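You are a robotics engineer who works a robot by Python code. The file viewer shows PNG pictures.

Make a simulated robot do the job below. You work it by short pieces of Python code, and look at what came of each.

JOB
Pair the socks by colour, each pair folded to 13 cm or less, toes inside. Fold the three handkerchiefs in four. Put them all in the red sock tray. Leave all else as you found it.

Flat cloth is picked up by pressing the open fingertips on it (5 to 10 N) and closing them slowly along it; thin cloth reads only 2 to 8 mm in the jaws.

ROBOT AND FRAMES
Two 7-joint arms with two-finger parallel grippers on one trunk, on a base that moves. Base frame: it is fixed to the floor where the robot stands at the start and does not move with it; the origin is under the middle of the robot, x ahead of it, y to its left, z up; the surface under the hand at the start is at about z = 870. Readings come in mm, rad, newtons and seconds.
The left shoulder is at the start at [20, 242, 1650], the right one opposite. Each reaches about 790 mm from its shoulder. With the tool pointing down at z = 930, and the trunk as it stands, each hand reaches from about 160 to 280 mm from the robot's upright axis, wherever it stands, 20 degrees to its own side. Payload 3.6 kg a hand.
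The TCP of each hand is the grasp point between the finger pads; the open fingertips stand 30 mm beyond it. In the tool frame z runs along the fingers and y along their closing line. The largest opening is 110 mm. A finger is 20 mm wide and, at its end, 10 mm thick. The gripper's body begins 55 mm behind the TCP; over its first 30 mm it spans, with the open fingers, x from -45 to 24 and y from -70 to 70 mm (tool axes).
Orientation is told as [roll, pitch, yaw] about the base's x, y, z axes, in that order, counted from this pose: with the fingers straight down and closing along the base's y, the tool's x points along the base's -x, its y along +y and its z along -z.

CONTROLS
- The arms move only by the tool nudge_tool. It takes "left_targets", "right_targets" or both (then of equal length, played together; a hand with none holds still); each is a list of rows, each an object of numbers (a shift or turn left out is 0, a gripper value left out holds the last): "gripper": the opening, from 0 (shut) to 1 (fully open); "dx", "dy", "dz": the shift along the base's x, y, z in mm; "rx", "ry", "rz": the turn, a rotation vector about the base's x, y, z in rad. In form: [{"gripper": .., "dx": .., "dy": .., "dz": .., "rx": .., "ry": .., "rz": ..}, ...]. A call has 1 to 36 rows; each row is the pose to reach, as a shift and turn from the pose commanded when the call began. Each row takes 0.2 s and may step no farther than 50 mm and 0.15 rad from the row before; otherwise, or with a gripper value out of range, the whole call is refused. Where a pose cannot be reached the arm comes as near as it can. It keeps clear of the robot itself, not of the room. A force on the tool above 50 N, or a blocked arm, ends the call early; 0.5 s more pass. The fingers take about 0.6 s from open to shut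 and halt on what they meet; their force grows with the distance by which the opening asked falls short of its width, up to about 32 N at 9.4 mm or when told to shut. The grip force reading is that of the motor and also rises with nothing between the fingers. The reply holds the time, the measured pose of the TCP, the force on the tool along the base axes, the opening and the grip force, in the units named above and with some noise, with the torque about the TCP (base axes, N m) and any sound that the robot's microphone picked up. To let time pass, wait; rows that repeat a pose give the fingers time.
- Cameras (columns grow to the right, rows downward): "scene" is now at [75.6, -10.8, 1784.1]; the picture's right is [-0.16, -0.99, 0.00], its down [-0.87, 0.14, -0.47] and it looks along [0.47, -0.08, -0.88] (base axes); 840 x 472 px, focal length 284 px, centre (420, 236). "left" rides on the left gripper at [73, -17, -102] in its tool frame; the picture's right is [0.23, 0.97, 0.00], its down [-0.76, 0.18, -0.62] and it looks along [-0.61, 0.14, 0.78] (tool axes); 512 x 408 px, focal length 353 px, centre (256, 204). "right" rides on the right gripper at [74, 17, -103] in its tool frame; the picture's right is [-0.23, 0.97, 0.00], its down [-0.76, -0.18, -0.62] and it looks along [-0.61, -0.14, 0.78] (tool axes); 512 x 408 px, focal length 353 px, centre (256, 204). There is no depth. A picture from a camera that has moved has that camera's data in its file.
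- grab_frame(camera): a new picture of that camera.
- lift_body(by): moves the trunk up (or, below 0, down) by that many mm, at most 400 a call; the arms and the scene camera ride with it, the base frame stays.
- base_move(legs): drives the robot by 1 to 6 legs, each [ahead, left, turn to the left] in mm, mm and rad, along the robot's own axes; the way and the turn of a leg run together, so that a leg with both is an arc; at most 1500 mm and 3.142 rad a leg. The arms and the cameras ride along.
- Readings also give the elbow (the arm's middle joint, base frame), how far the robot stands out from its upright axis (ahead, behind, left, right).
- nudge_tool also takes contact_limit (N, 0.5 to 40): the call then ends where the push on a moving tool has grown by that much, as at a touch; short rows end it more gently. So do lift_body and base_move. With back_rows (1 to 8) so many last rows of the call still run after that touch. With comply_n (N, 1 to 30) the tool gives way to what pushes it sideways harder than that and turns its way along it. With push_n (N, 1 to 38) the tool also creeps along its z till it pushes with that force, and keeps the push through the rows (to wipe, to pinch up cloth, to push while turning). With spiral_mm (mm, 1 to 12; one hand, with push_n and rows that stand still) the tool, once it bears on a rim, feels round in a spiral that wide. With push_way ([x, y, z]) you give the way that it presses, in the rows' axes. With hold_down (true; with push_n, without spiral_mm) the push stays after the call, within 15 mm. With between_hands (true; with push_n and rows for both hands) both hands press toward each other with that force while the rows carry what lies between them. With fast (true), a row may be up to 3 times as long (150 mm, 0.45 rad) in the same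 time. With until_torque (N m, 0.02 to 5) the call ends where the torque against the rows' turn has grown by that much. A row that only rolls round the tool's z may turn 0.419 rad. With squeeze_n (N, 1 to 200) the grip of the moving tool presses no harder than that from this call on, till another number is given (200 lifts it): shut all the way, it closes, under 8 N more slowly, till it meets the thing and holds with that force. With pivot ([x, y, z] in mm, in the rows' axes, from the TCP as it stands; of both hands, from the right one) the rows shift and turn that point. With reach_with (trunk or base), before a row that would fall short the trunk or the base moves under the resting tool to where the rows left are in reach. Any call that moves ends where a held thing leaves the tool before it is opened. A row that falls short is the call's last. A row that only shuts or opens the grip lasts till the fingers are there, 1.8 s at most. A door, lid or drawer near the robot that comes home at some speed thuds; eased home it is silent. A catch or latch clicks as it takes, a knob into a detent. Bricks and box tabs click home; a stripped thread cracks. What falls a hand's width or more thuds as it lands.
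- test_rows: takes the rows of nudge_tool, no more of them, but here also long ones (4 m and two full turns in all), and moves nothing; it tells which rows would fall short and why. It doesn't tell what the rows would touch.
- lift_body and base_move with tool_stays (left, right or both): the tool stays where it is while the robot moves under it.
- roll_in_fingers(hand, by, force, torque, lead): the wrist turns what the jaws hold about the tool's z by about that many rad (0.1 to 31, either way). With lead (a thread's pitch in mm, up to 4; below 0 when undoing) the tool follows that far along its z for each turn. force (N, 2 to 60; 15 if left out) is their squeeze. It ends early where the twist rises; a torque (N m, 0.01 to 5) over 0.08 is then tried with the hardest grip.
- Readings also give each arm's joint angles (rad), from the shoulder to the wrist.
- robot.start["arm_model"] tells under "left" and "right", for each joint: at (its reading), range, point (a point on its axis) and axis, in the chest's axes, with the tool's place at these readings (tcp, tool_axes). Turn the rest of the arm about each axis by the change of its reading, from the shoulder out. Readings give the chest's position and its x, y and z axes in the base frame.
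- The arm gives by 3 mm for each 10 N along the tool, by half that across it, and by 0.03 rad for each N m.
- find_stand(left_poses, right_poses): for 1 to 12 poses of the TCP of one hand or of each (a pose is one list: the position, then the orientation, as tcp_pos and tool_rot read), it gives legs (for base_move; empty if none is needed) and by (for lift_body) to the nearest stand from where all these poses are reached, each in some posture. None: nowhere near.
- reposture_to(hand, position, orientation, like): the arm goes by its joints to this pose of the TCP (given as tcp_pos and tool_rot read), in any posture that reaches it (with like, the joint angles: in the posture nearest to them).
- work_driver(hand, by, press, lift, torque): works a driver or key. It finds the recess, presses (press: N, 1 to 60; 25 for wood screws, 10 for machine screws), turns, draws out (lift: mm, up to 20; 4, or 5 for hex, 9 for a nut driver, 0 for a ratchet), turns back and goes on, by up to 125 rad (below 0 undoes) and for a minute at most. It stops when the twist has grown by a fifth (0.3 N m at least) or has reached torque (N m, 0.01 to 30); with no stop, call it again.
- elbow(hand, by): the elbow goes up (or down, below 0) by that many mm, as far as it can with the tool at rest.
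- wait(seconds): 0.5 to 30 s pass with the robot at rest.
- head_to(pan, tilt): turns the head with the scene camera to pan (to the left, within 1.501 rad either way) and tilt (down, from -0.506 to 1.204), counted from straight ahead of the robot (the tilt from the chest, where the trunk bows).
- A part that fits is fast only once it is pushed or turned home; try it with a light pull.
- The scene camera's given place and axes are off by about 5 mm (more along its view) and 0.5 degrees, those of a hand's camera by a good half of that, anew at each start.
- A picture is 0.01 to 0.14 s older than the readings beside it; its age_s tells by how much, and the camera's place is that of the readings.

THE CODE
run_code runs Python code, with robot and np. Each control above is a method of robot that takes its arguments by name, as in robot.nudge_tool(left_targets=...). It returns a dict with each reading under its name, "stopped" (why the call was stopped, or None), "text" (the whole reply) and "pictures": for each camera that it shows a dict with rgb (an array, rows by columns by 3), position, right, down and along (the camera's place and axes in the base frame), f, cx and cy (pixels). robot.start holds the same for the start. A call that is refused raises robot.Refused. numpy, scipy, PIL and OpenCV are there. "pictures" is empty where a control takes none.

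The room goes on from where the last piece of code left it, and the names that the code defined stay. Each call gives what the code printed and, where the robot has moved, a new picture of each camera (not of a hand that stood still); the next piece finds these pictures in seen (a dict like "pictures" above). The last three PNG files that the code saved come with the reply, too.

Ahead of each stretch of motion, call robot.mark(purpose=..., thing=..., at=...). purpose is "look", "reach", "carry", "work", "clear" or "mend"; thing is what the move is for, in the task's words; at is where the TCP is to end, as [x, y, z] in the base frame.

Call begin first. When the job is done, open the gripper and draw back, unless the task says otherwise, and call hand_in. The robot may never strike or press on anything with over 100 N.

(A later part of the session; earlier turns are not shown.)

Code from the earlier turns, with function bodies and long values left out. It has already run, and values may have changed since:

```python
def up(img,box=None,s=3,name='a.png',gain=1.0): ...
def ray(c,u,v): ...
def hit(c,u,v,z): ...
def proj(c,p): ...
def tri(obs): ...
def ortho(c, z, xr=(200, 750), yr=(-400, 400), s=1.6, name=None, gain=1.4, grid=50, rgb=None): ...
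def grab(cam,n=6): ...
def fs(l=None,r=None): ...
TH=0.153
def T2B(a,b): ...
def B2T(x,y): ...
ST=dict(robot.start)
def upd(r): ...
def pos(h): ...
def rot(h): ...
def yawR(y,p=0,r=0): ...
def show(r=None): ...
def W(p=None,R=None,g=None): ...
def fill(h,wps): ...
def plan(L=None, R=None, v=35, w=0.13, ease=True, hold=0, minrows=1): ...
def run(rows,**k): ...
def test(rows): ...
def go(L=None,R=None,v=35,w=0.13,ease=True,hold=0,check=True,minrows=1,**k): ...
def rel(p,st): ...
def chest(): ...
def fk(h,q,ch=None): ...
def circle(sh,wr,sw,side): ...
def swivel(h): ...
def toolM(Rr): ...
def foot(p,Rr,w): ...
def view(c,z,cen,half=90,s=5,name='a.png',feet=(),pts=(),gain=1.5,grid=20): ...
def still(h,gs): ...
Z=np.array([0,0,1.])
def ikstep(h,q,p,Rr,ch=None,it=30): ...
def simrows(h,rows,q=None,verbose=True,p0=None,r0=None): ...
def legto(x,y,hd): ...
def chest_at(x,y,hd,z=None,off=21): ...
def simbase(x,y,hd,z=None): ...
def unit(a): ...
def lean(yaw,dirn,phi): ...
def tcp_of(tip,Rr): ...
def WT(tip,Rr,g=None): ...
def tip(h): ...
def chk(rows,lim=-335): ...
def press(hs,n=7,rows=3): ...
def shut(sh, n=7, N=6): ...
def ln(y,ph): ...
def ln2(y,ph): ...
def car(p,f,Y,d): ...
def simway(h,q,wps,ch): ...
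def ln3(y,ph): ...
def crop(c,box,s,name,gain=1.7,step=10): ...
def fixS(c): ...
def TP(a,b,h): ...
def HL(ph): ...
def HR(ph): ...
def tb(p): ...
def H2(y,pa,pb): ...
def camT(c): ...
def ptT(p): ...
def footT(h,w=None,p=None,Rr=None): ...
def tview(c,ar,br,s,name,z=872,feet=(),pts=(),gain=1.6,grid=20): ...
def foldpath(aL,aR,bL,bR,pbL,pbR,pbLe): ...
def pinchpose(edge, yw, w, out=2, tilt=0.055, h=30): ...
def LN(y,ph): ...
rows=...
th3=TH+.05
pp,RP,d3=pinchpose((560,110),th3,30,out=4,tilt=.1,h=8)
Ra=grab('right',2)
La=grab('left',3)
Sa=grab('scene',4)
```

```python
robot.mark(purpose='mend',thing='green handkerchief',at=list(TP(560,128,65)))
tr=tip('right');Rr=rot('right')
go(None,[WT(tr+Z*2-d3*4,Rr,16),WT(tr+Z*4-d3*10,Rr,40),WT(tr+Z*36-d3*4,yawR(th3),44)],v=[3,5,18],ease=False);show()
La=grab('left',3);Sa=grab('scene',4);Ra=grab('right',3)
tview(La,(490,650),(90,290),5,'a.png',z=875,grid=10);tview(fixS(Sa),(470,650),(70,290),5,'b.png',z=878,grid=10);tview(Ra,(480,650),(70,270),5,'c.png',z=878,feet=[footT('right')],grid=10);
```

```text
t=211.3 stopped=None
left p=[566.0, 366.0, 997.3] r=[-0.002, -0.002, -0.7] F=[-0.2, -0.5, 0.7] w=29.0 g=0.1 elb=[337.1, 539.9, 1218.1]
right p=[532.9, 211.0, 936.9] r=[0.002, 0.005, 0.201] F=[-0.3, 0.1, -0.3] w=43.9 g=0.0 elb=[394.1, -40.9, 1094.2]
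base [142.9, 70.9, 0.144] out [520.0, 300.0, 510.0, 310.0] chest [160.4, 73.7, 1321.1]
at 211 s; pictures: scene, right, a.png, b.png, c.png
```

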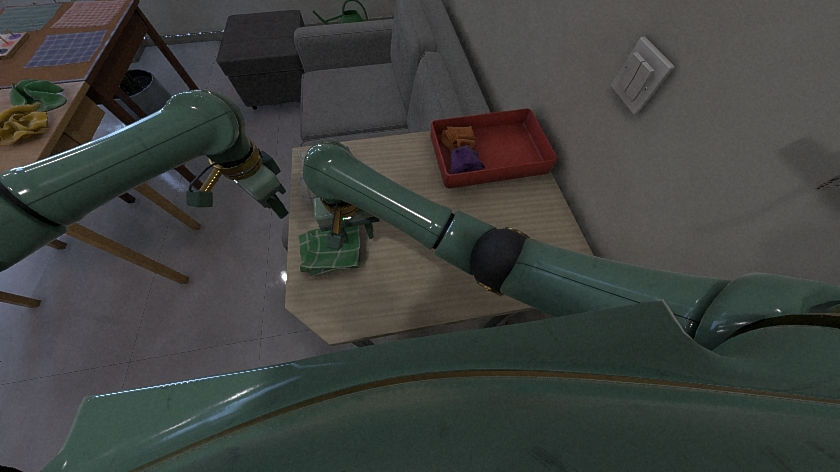

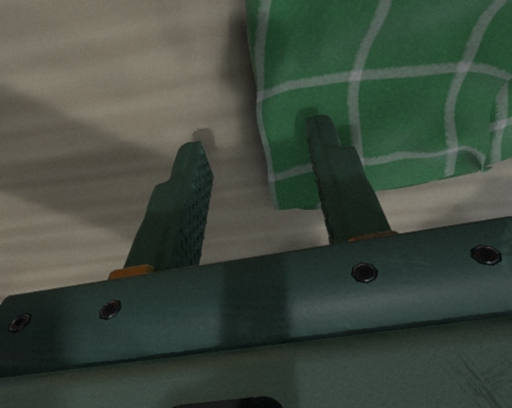

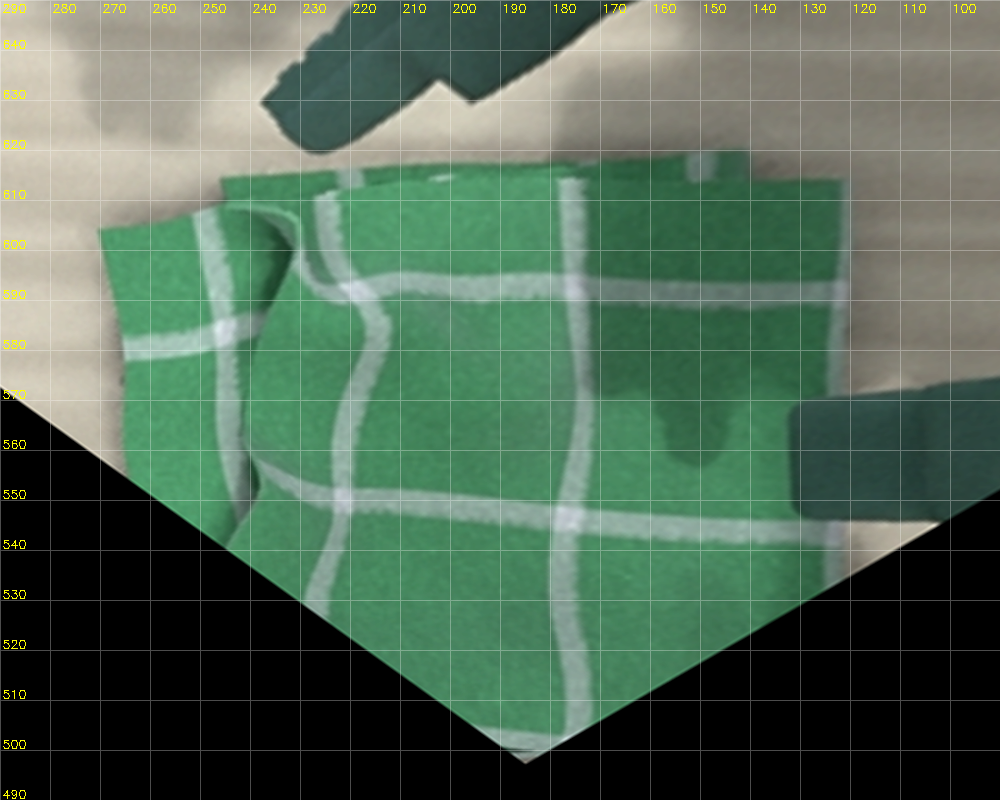

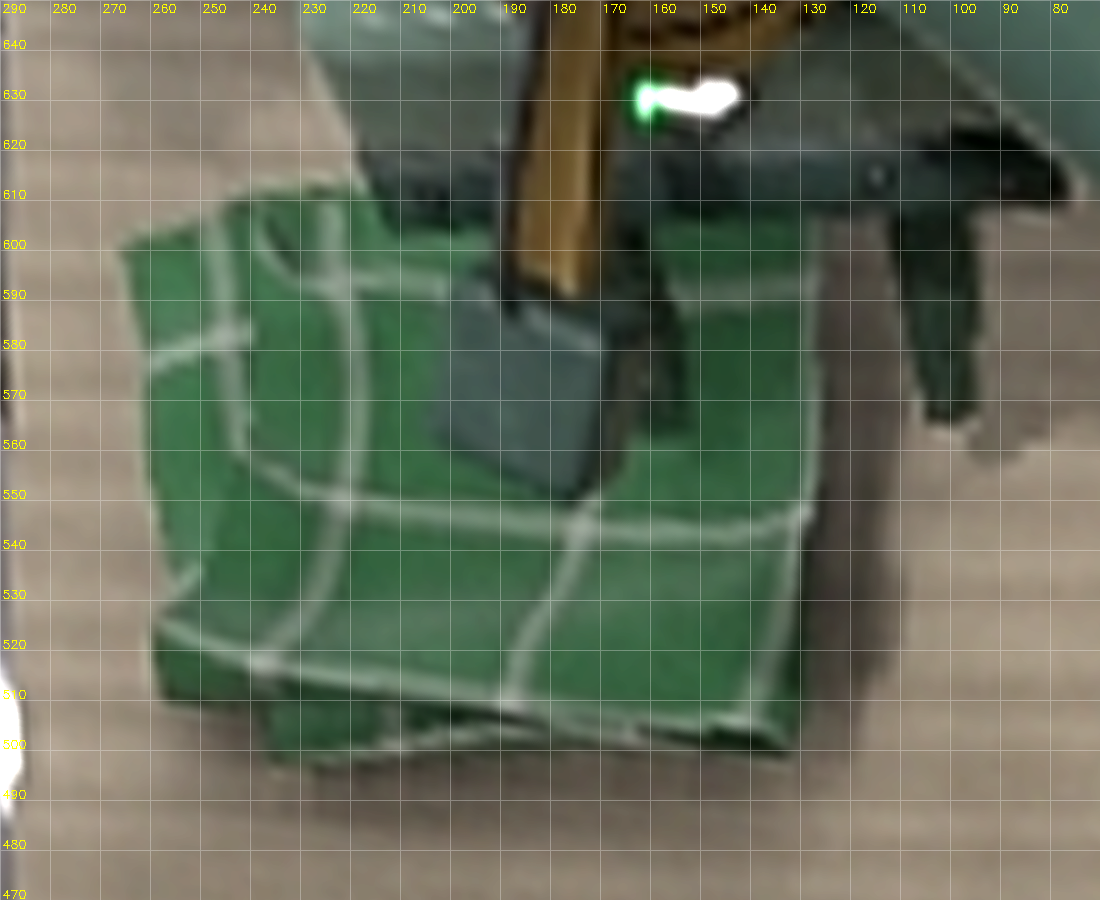

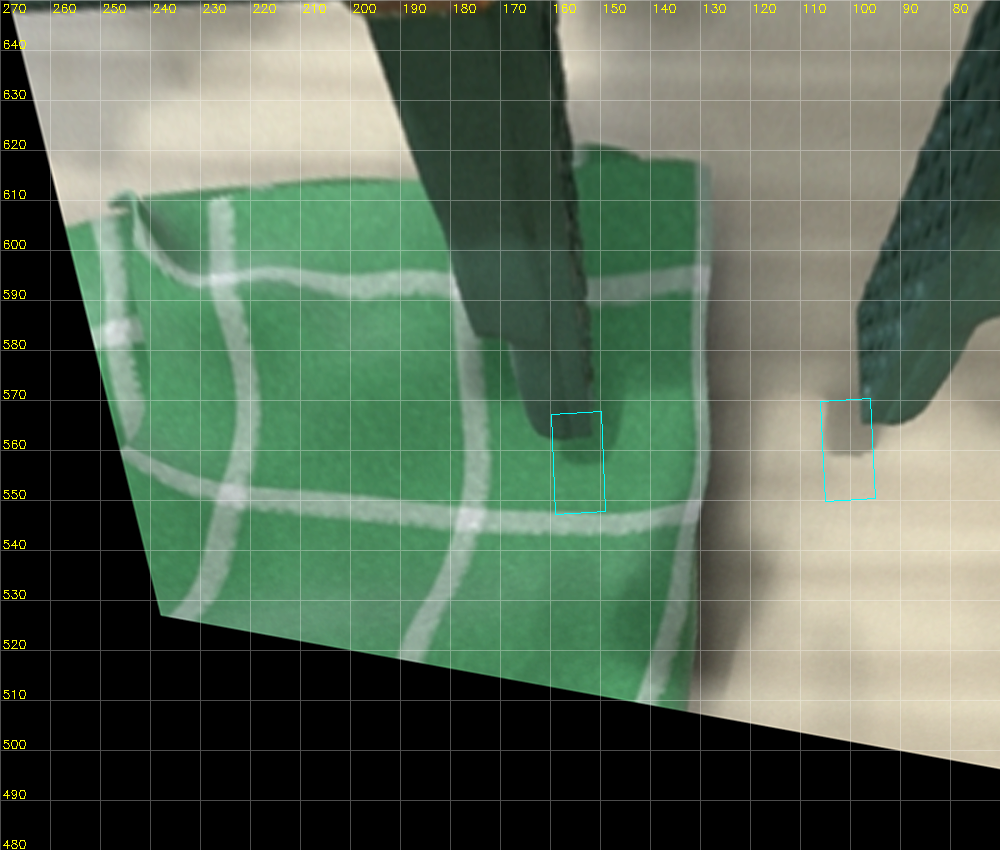

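```python
th3=TH-.04
pp,RP,d3=pinchpose((550,129),th3,44,out=4,tilt=0.0,h=8)
robot.mark(purpose='reach',thing='green handkerchief',at=list(pp))
go(None,[WT(pp+Z*22,RP,44),WT(pp,RP,44)],v=[20,12],ease=False);press(['right'],rows=4)
shut({'right':d3*16},N=6);show()
La=grab('left',2);Sa=grab('scene',3);Ra=grab('right',2)
tview(La,(490,650),(90,290),5,'a.png',z=875,grid=10);tview(fixS(Sa),(470,650),(70,290),5,'b.png',z=878,grid=10);up(Ra['rgb'],(150,0,512,280),3.2,'c.png',1.7)
```

```text
press [([522.7, 229.3, 903.8], [0.0, -0.5, 6.6])] 213.3
shut [([520.8, 245.4, 903.9], [-1.0, -1.2, 6.5], 3.2, 31.5)] 215.2
t=215.2 stopped=None
left p=[565.6, 365.9, 997.4] r=[-0.002, -0.002, -0.7] F=[-0.5, -0.1, 0.3] w=29.0 g=0.1 elb=[336.0, 539.8, 1218.0]
right p=[520.8, 245.4, 903.9] r=[0.0, -0.002, 0.106] F=[-1.0, -1.2, 6.5] w=3.2 g=31.5 elb=[396.1, -16.0, 1111.0]
base [142.9, 71.0, 0.144] out [520.0, 300.0, 510.0, 310.0] chest [159.7, 73.5, 1321.8]
at 215 s; pictures: scene, right, a.png, b.png, c.png
```

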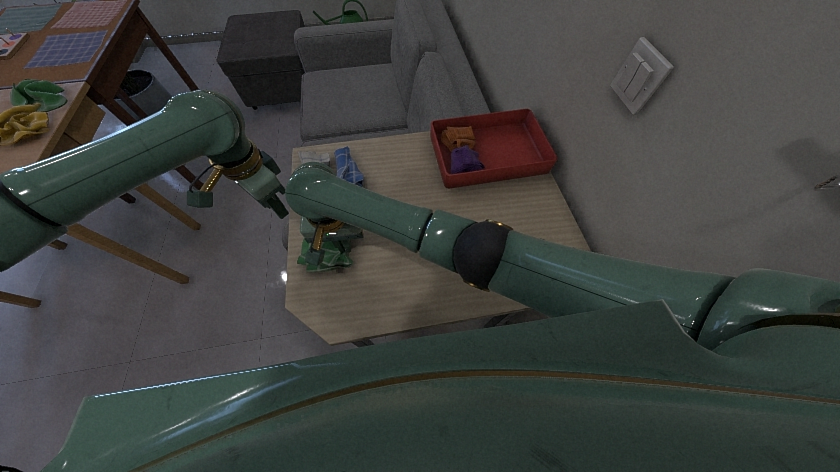

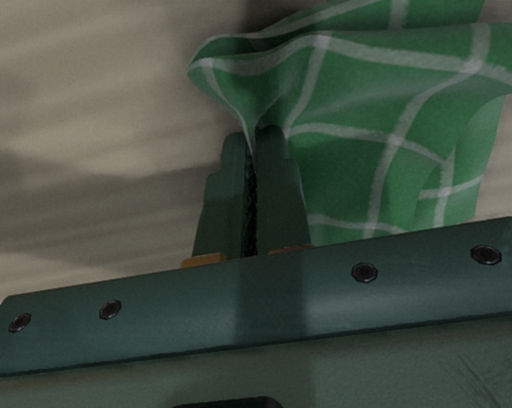

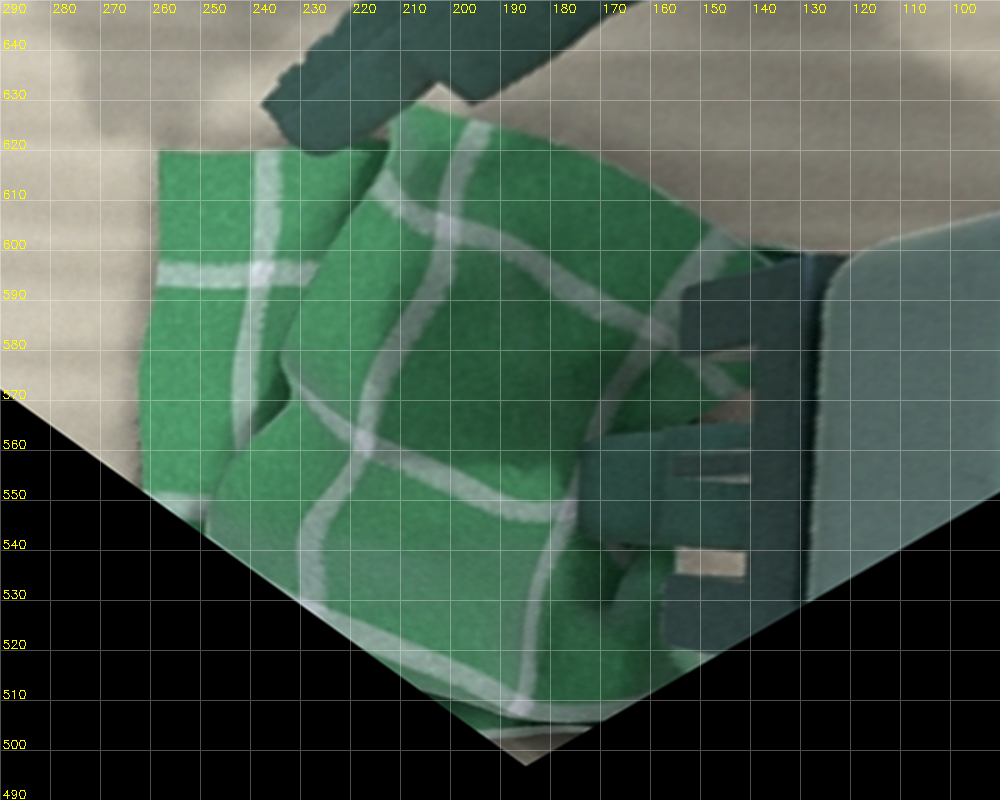

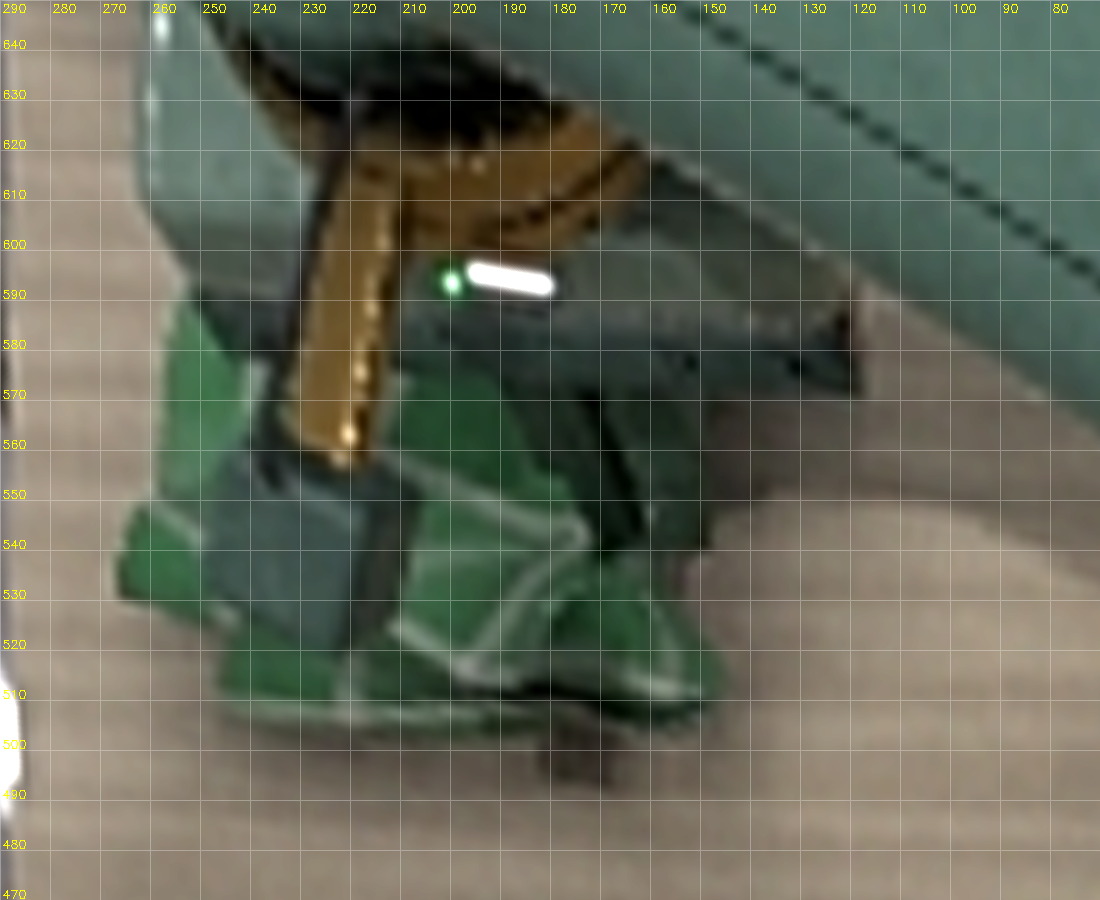

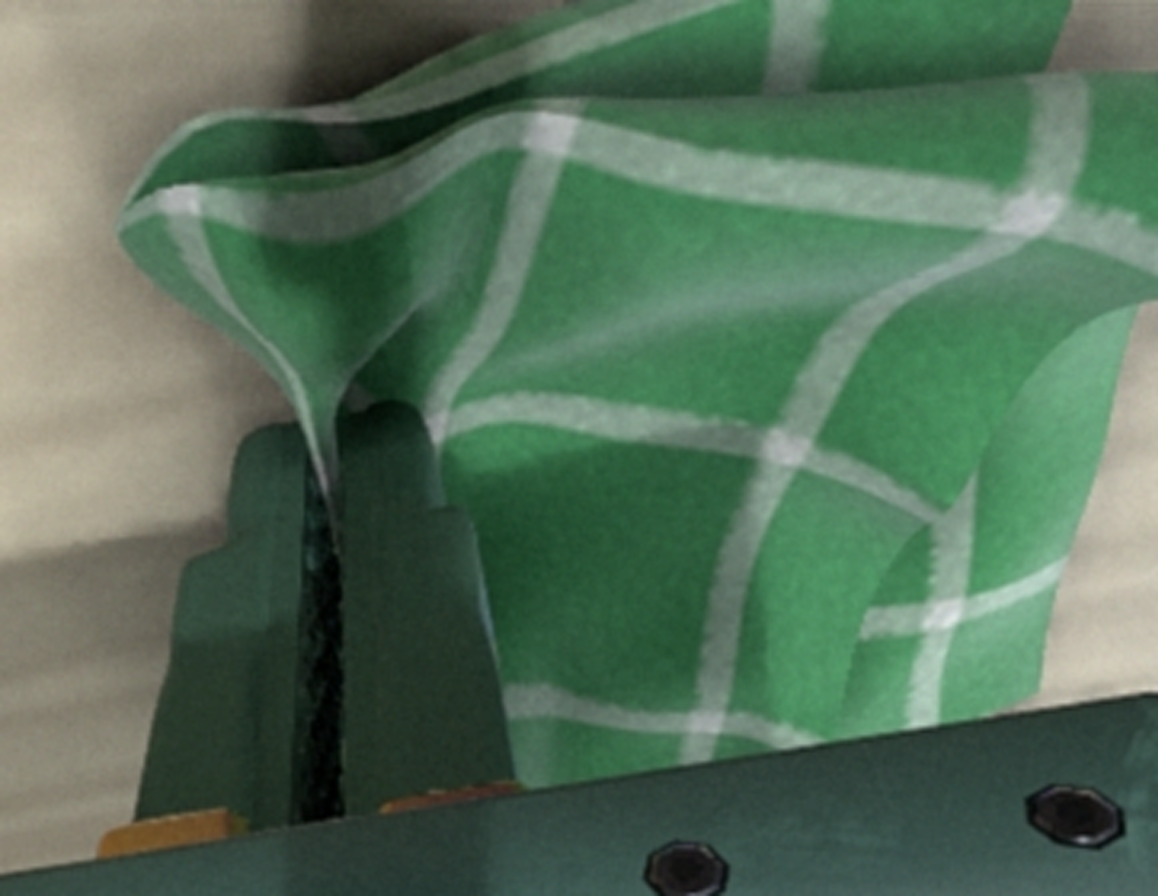

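```python
robot.mark(purpose='carry',thing='green handkerchief',at=list(TP(745,-300,40)))
wp=[WT(TP(550,160,35),lean(th3,-d3,.15)),WT(TP(552,150,85),lean(th3,-d3,.35)),WT(TP(560,110,125),lean(th3-.1,-d3,.45))]
rows=plan(None,wp,v=18,w=.1)
if chk(rows,-325):
    run(rows);show()
    La=grab('left',2);Sa=grab('scene',2);Ra=grab('right',2)
    up(La['rgb'],(0,0,300,260),3.4,'a.png',1.7);crop(Sa,(280,150,430,290),7,'b.png',1.5);up(Ra['rgb'],(150,0,512,280),3.2,'c.png',1.7)
```

```text
right pred elbow end [ 406. -124. 1076.] min b -184 max err 0.0 q [ 0.66  0.03 -0.76  1.69  1.48 -2.11  1.85]
t=218.0 stopped=None
left p=[566.0, 366.0, 997.3] r=[-0.002, -0.002, -0.7] F=[-0.1, 0.3, 0.1] w=29.0 g=0.0 elb=[337.1, 540.1, 1217.9]
right p=[537.6, 180.6, 1021.1] r=[0.443, 0.045, 0.026] F=[-0.4, 0.2, -0.6] w=3.0 g=32.4 elb=[410.2, -129.1, 1077.8]
base [142.9, 71.0, 0.144] out [520.0, 300.0, 510.0, 310.0] chest [160.2, 73.8, 1321.7]
at 219 s; pictures: scene, right, a.png, b.png, c.png
```

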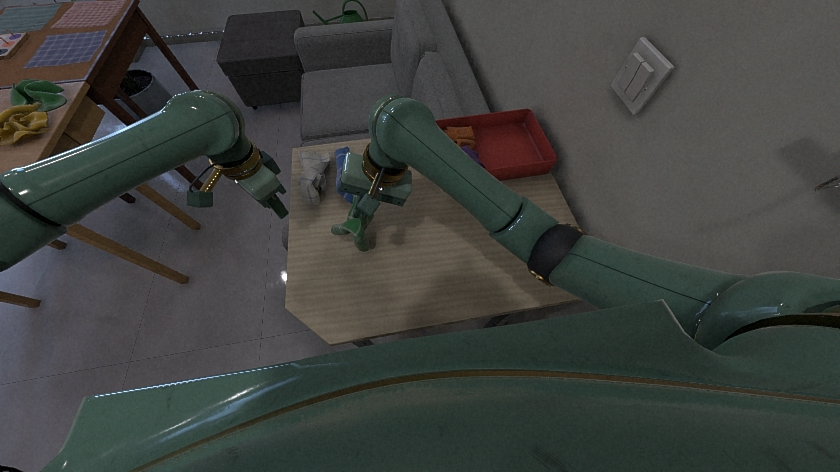

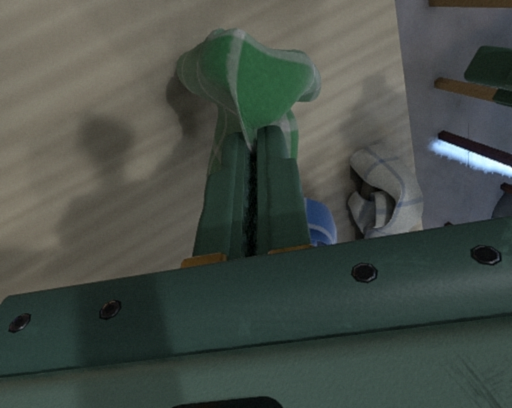

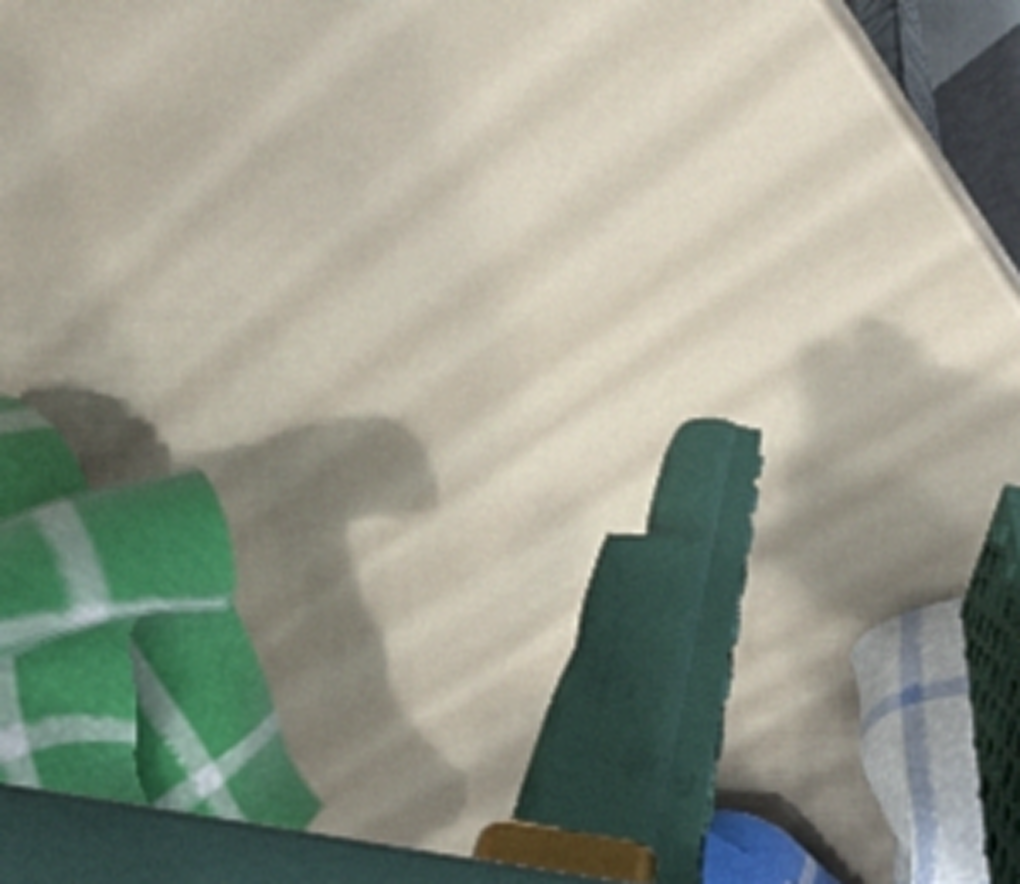

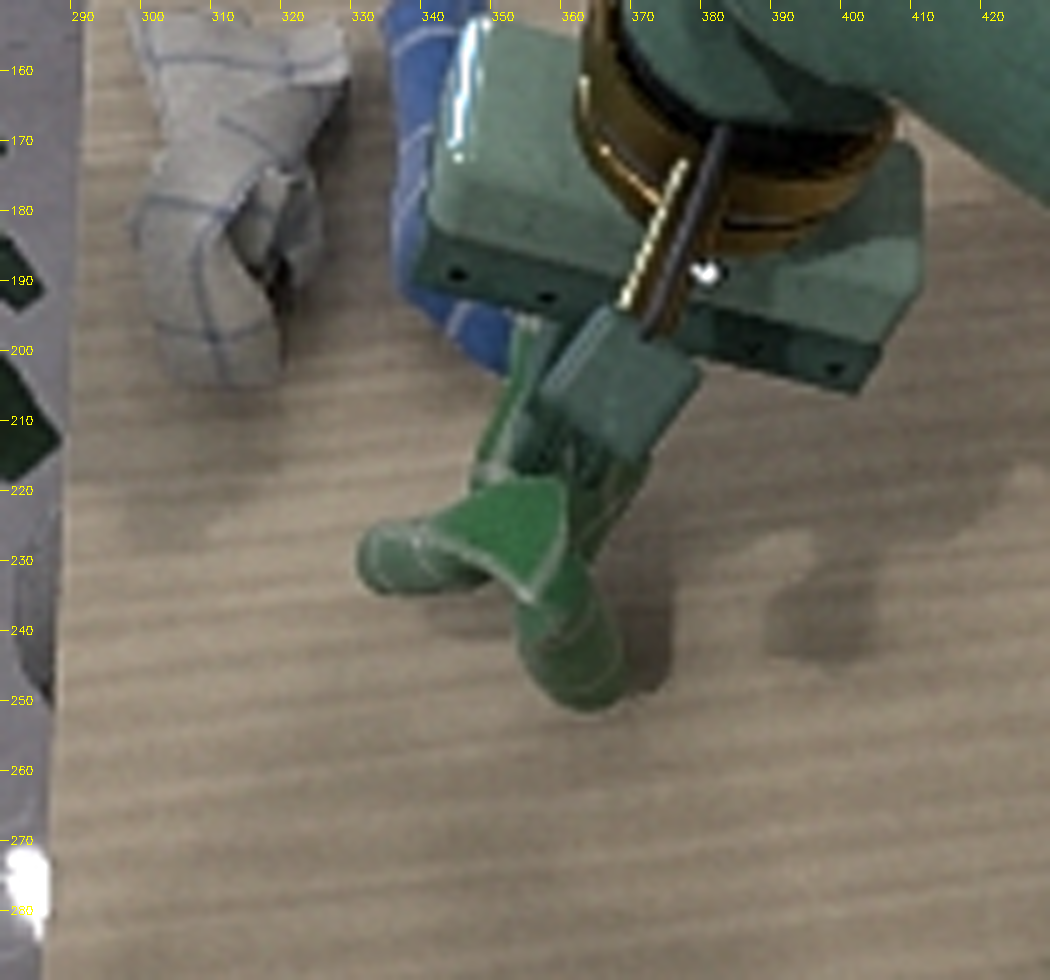

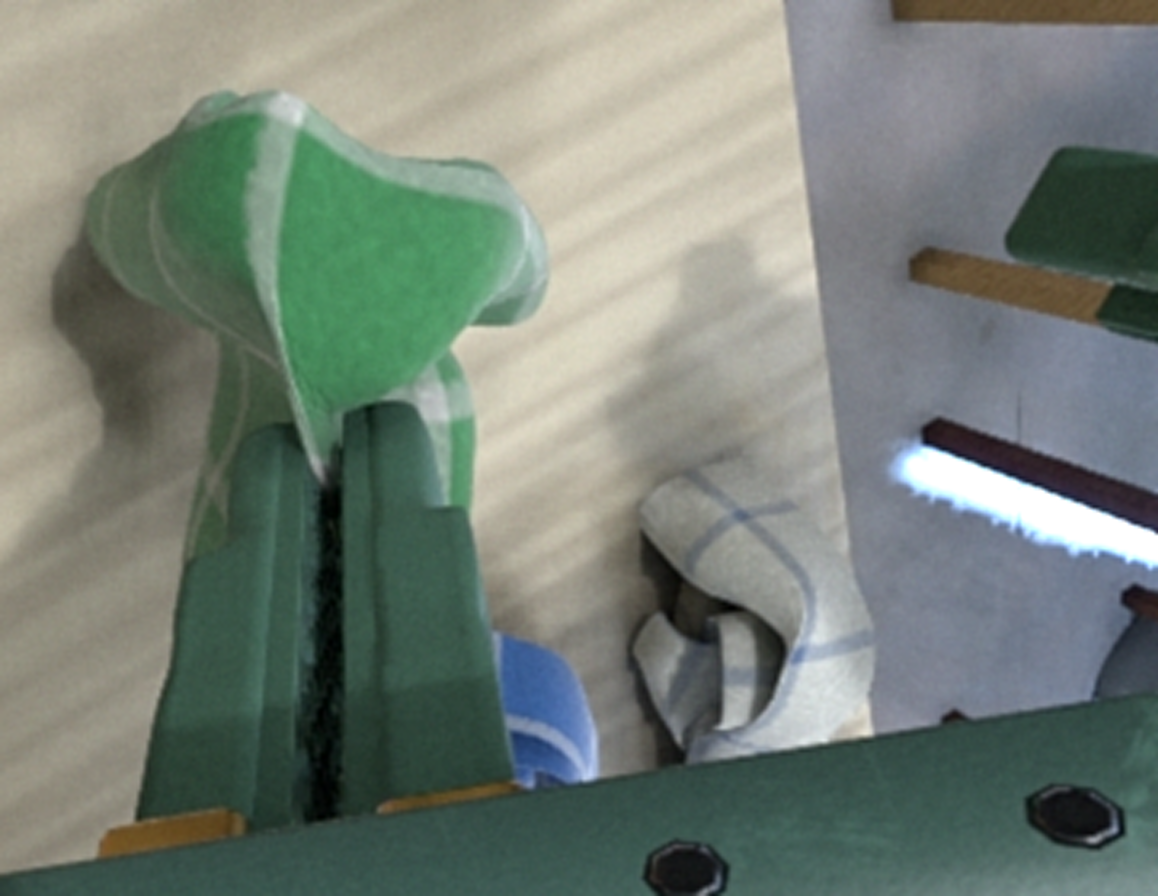

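```python
show()
```

```text
t=218.0 stopped=None
left p=[566.0, 366.0, 997.3] r=[-0.002, -0.002, -0.7] F=[-0.1, 0.3, 0.1] w=29.0 g=0.0 elb=[337.1, 540.1, 1217.9]
right p=[537.6, 180.6, 1021.1] r=[0.443, 0.045, 0.026] F=[-0.4, 0.2, -0.6] w=3.0 g=32.4 elb=[410.2, -129.1, 1077.8]
base [142.9, 71.0, 0.144] out [520.0, 300.0, 510.0, 310.0] chest [160.2, 73.8, 1321.7]
at 219 s; pictures: none, as the robot has not moved
```

```python
S=fixS(grab('scene',8));CL=grab('left',6);CR=grab('right',6)
up(S['rgb'],None,2,'a.png',1.5)
up(CL['rgb'],None,2,'b.png',1.5)
up(CR['rgb'],None,2,'c.png',1.5)
```

```text
at 219 s; pictures: a.png, b.png, c.png
```

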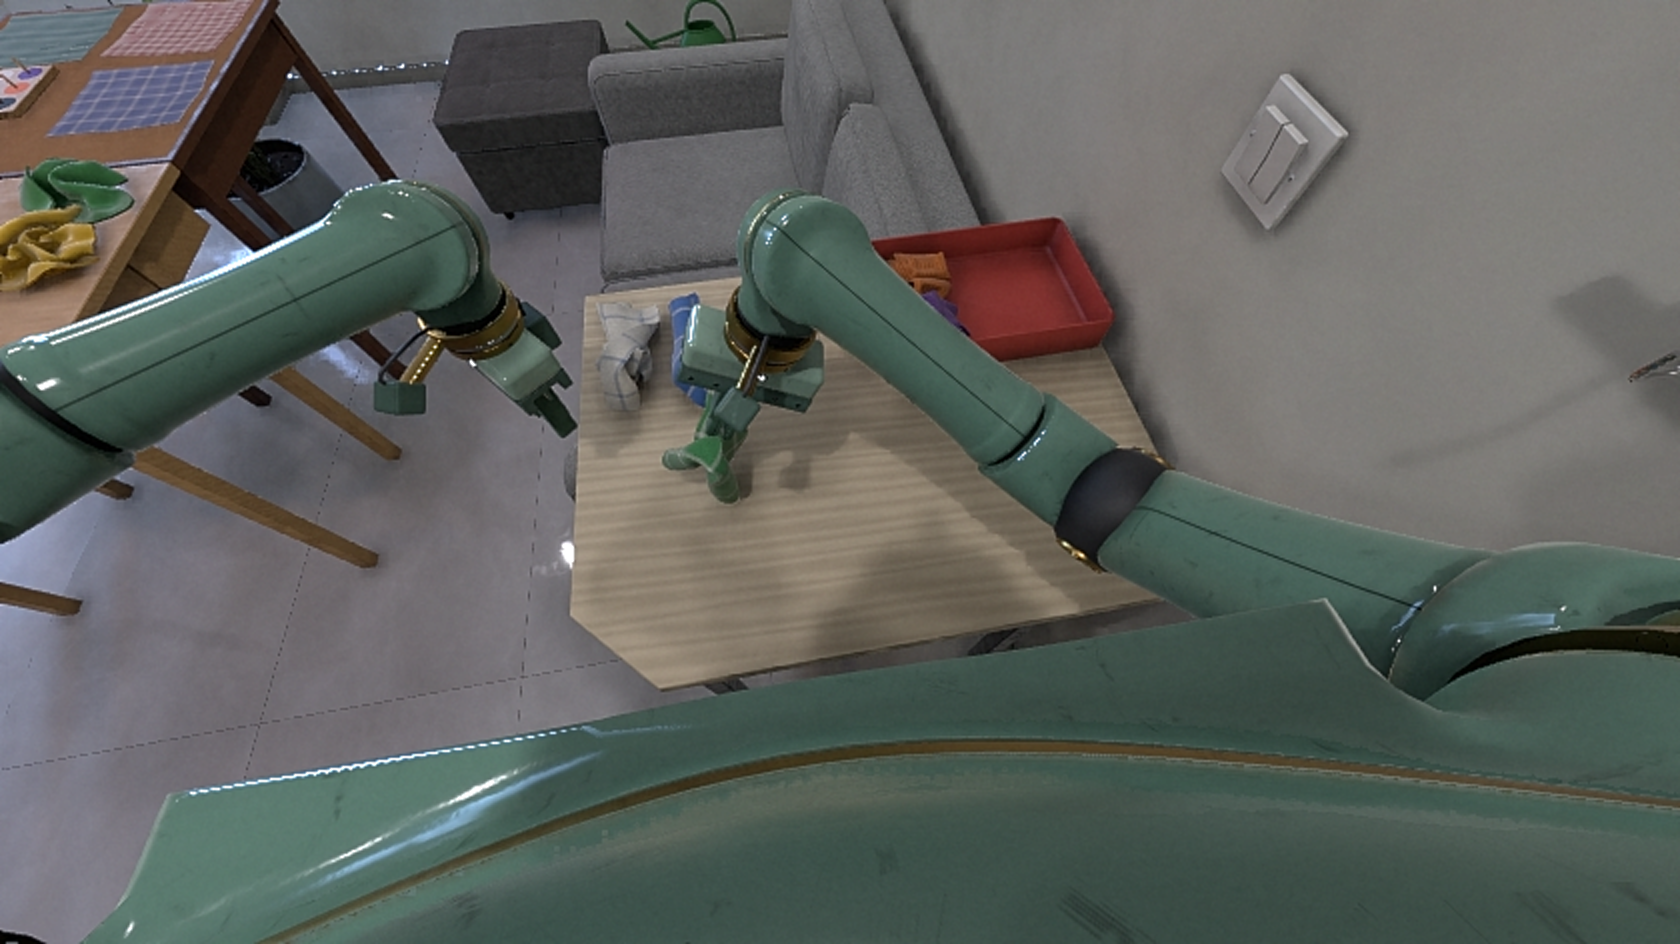

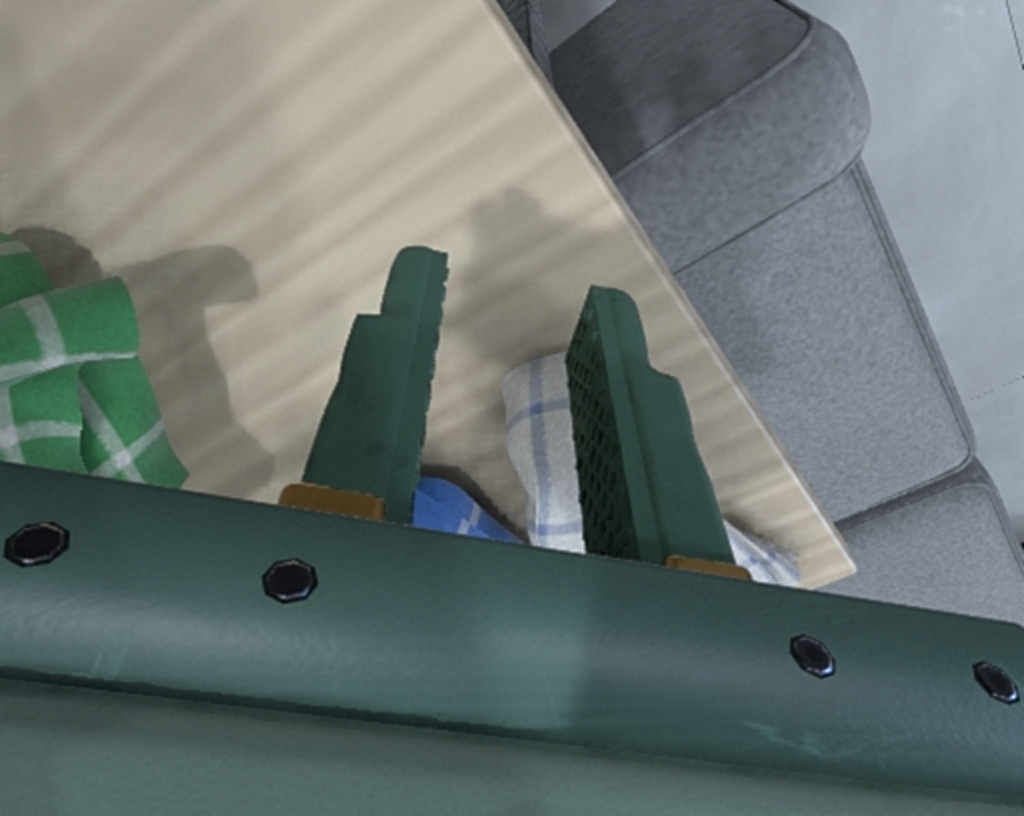

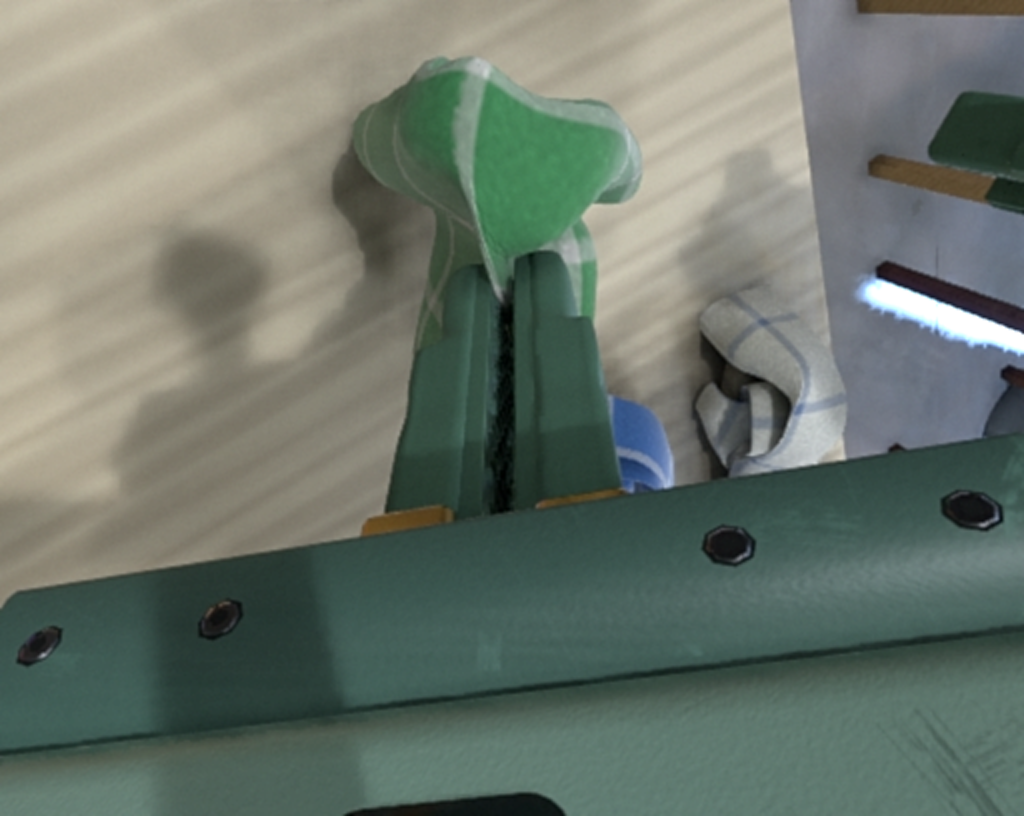

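```python
crop(S,(310,170,410,270),9,'a.png',1.6)
tview(S,(640,920),(-430,-60),3,'b.png',z=922)
tview(S,(640,920),(-430,-60),3,'c.png',z=875)
print(tb(tip('right')),swivel('right'),ST['right_joint angles'])
am=robot.start['arm_model']['right'];print([ (j['range']) for j in am['joints']] if 'joints' in am else am)
```

```text
[559. 109. 122.] (27, 1) [0.67, 0.051, -0.785, 1.695, 1.482, -2.086, 1.854]
{'at': [0.20211, -0.0267, -0.29845, 1.36502, 0.65048, -1.90503, 0.90932], 'range': [[-1.15192, 2.96706], [-0.40143, 2.56563], [-2.56563, 2.56563], [0.03491, 2.51327], [-2.86234, 2.86234], [-2.86234, 2.86234], [-3.00197, 3.00197]], 'point': [[19.5, -173.7, 0.3], [19.5, -241.8, 0.3], [38.3, -239.3, -91.4], [109.5, -224.8, -299.4], [197.7, -198.8, -329.0], [385.0, -141.4, -329.9], [384.9, -141.2, -384.9]], 'axis': [[0.0, -1.0, 0.0], [-0.9796, 0.0, -0.201], [0.2009, 0.0268, -0.9792], [0.2932, -0.9554, 0.0341], [0.956, 0.2933, -0.0044], [0.6833, -0.5294, -0.5029], [-0.0013, 0.0035, -1.0]], 'slides': [False, False, False, False, False, False, False], 'tcp': [384.7, -140.7, -519.9], 'tool_axes': [[-1.0, -0.0011, 0.0013], [-0.0011, 1.0, 0.0035], [-0.0013, 0.0035, -1.0]]}
at 219 s; pictures: a.png, b.png, c.png
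```

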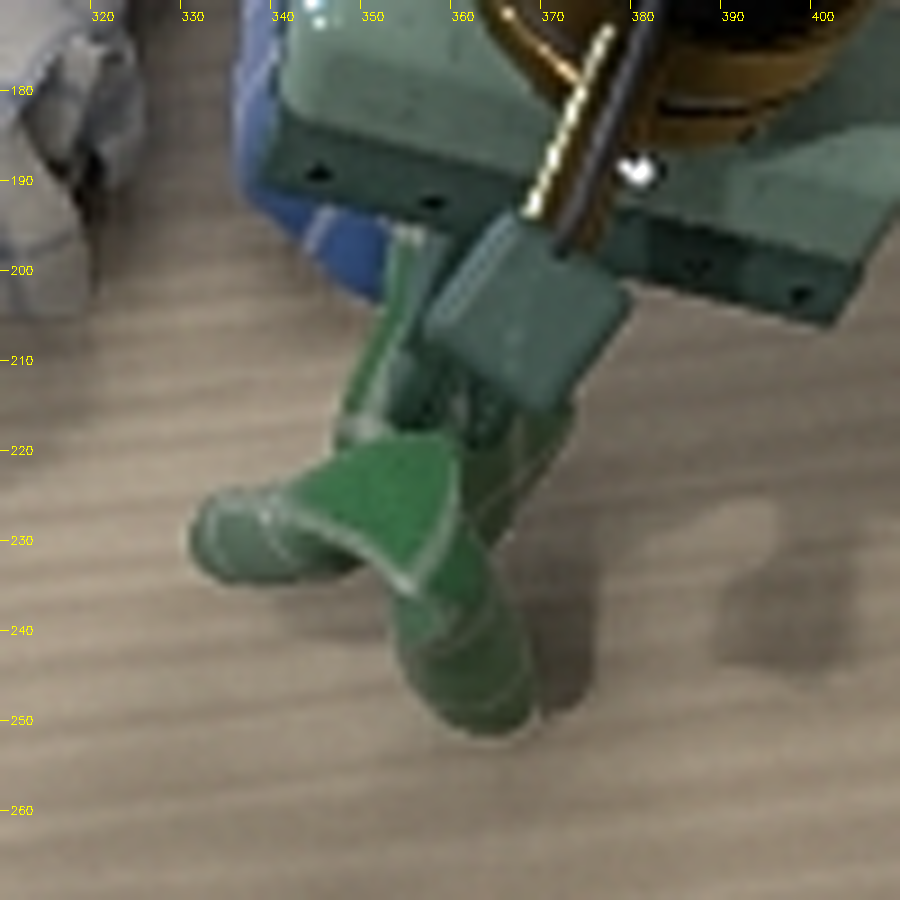

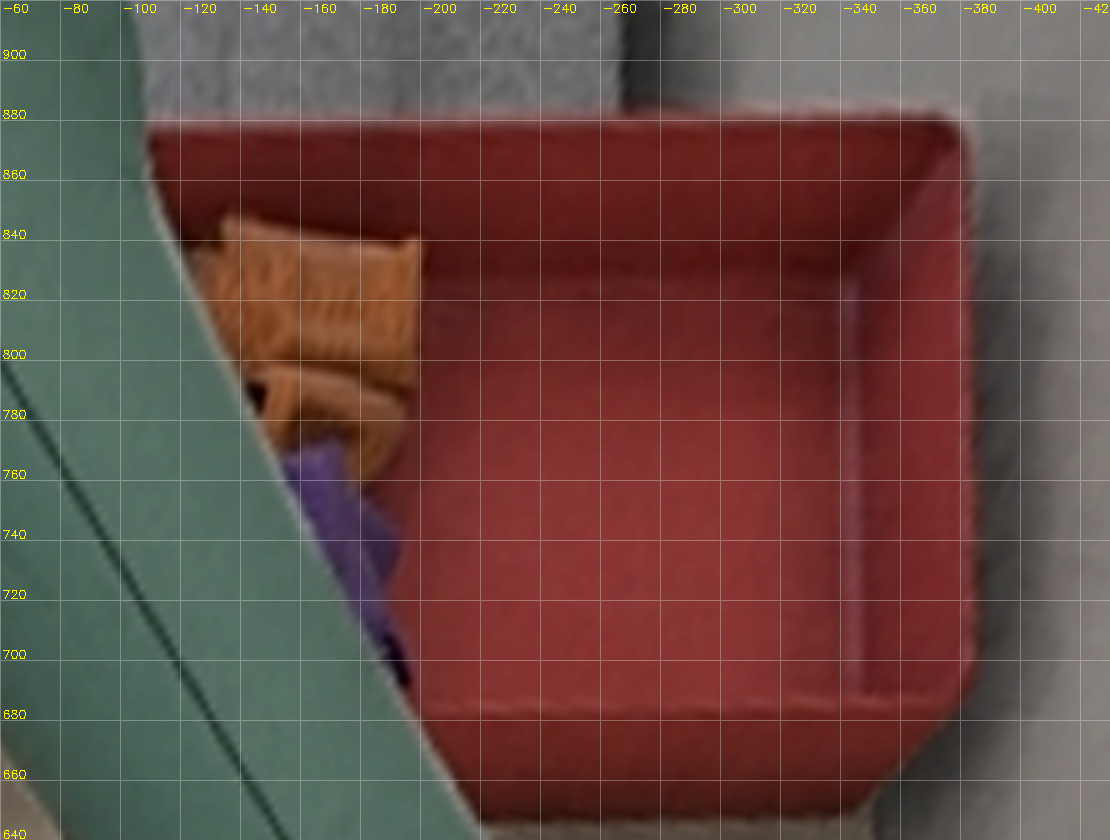

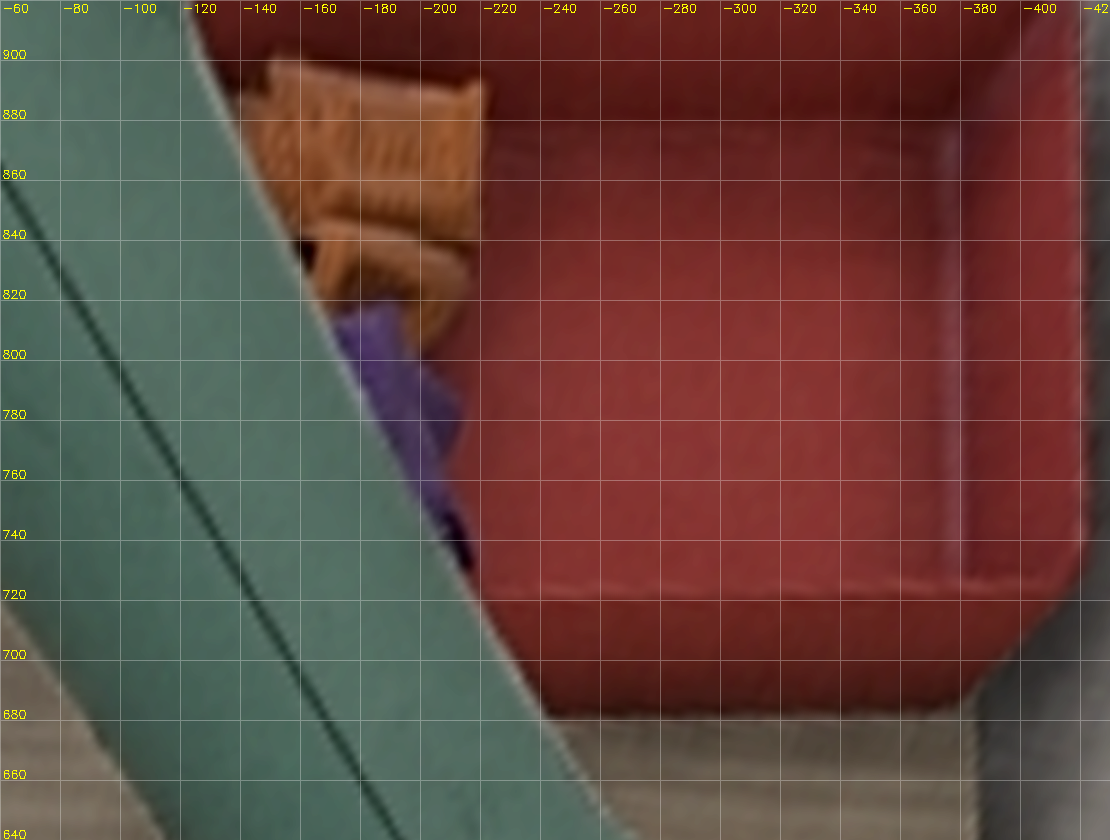

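```python
yT=TH-np.pi/2
bT=-297
wp=[WT(TP(600,20,160),LN(-0.30,-0.5)),WT(TP(690,-150,190),LN(-0.9,-0.62)),WT(TP(800,-280,180),LN(yT,-0.78)),WT(TP(848,bT,150),LN(yT,-0.8)),WT(TP(848,bT,112),LN(yT,-0.8))]
print(LN(0.026,-0.45).as_euler('xyz'),rot('right').as_euler('xyz'))
rows=plan(R=wp,v=40)
print(len(rows['right_targets']));print(chk(rows))
wp2=wp+[WT(TP(820,bT,98),LN(yT,-0.78)),WT(TP(790,bT,74),LN(yT,-0.7)),WT(TP(767,bT,45),LN(yT,-0.6)),WT(TP(755,bT,16),LN(yT,-0.5))]
rows2=plan(R=wp2,v=40);print(len(rows2['right_targets']));print(chk(rows2))
```

```text
[0.45  0.    0.026] [0.443 0.045 0.026]
15
right pred elbow end [ 442. -232. 1116.] min b -318 max err 0.0 q [ 0.77  0.36 -0.26  1.08  0.7  -1.1   1.92]
True
19
right pred elbow end [ 402. -246. 1084.] min b -317 max err 0.0 q [ 0.59  0.38 -0.25  1.19  0.8  -1.36  2.03]
True
at 219 s; pictures: scene
```

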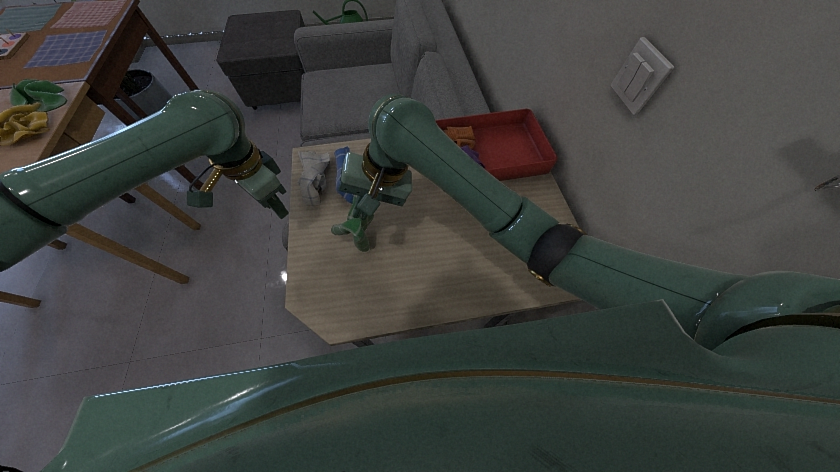

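```python
robot.mark(purpose='carry',thing='green handkerchief',at=[float(x) for x in tcp_of(TP(755,bT,16),LN(yT,-0.5))])
r=go(R=wp[:4],v=40);show()
S=fixS(grab('scene',6));CR=grab('right',4)
crop(S,(440,70,580,200),7,'a.png',1.6)
up(CR['rgb'],None,2,'b.png',1.5)
```

```text
t=222.5 stopped=None
left p=[566.1, 365.9, 997.2] r=[-0.002, -0.002, -0.7] F=[-0.3, 0.0, 0.4] w=29.0 g=0.2 elb=[337.0, 540.9, 1218.0]
right p=[862.9, -166.7, 1042.2] r=[0.799, 0.002, -1.421] F=[-0.5, 0.0, -0.5] w=3.0 g=31.6 elb=[446.9, -234.0, 1120.9]
base [142.9, 71.0, 0.144] out [710.0, 300.0, 510.0, 410.0] chest [160.5, 73.7, 1320.8]
at 223 s; pictures: scene, right, a.png, b.png
```

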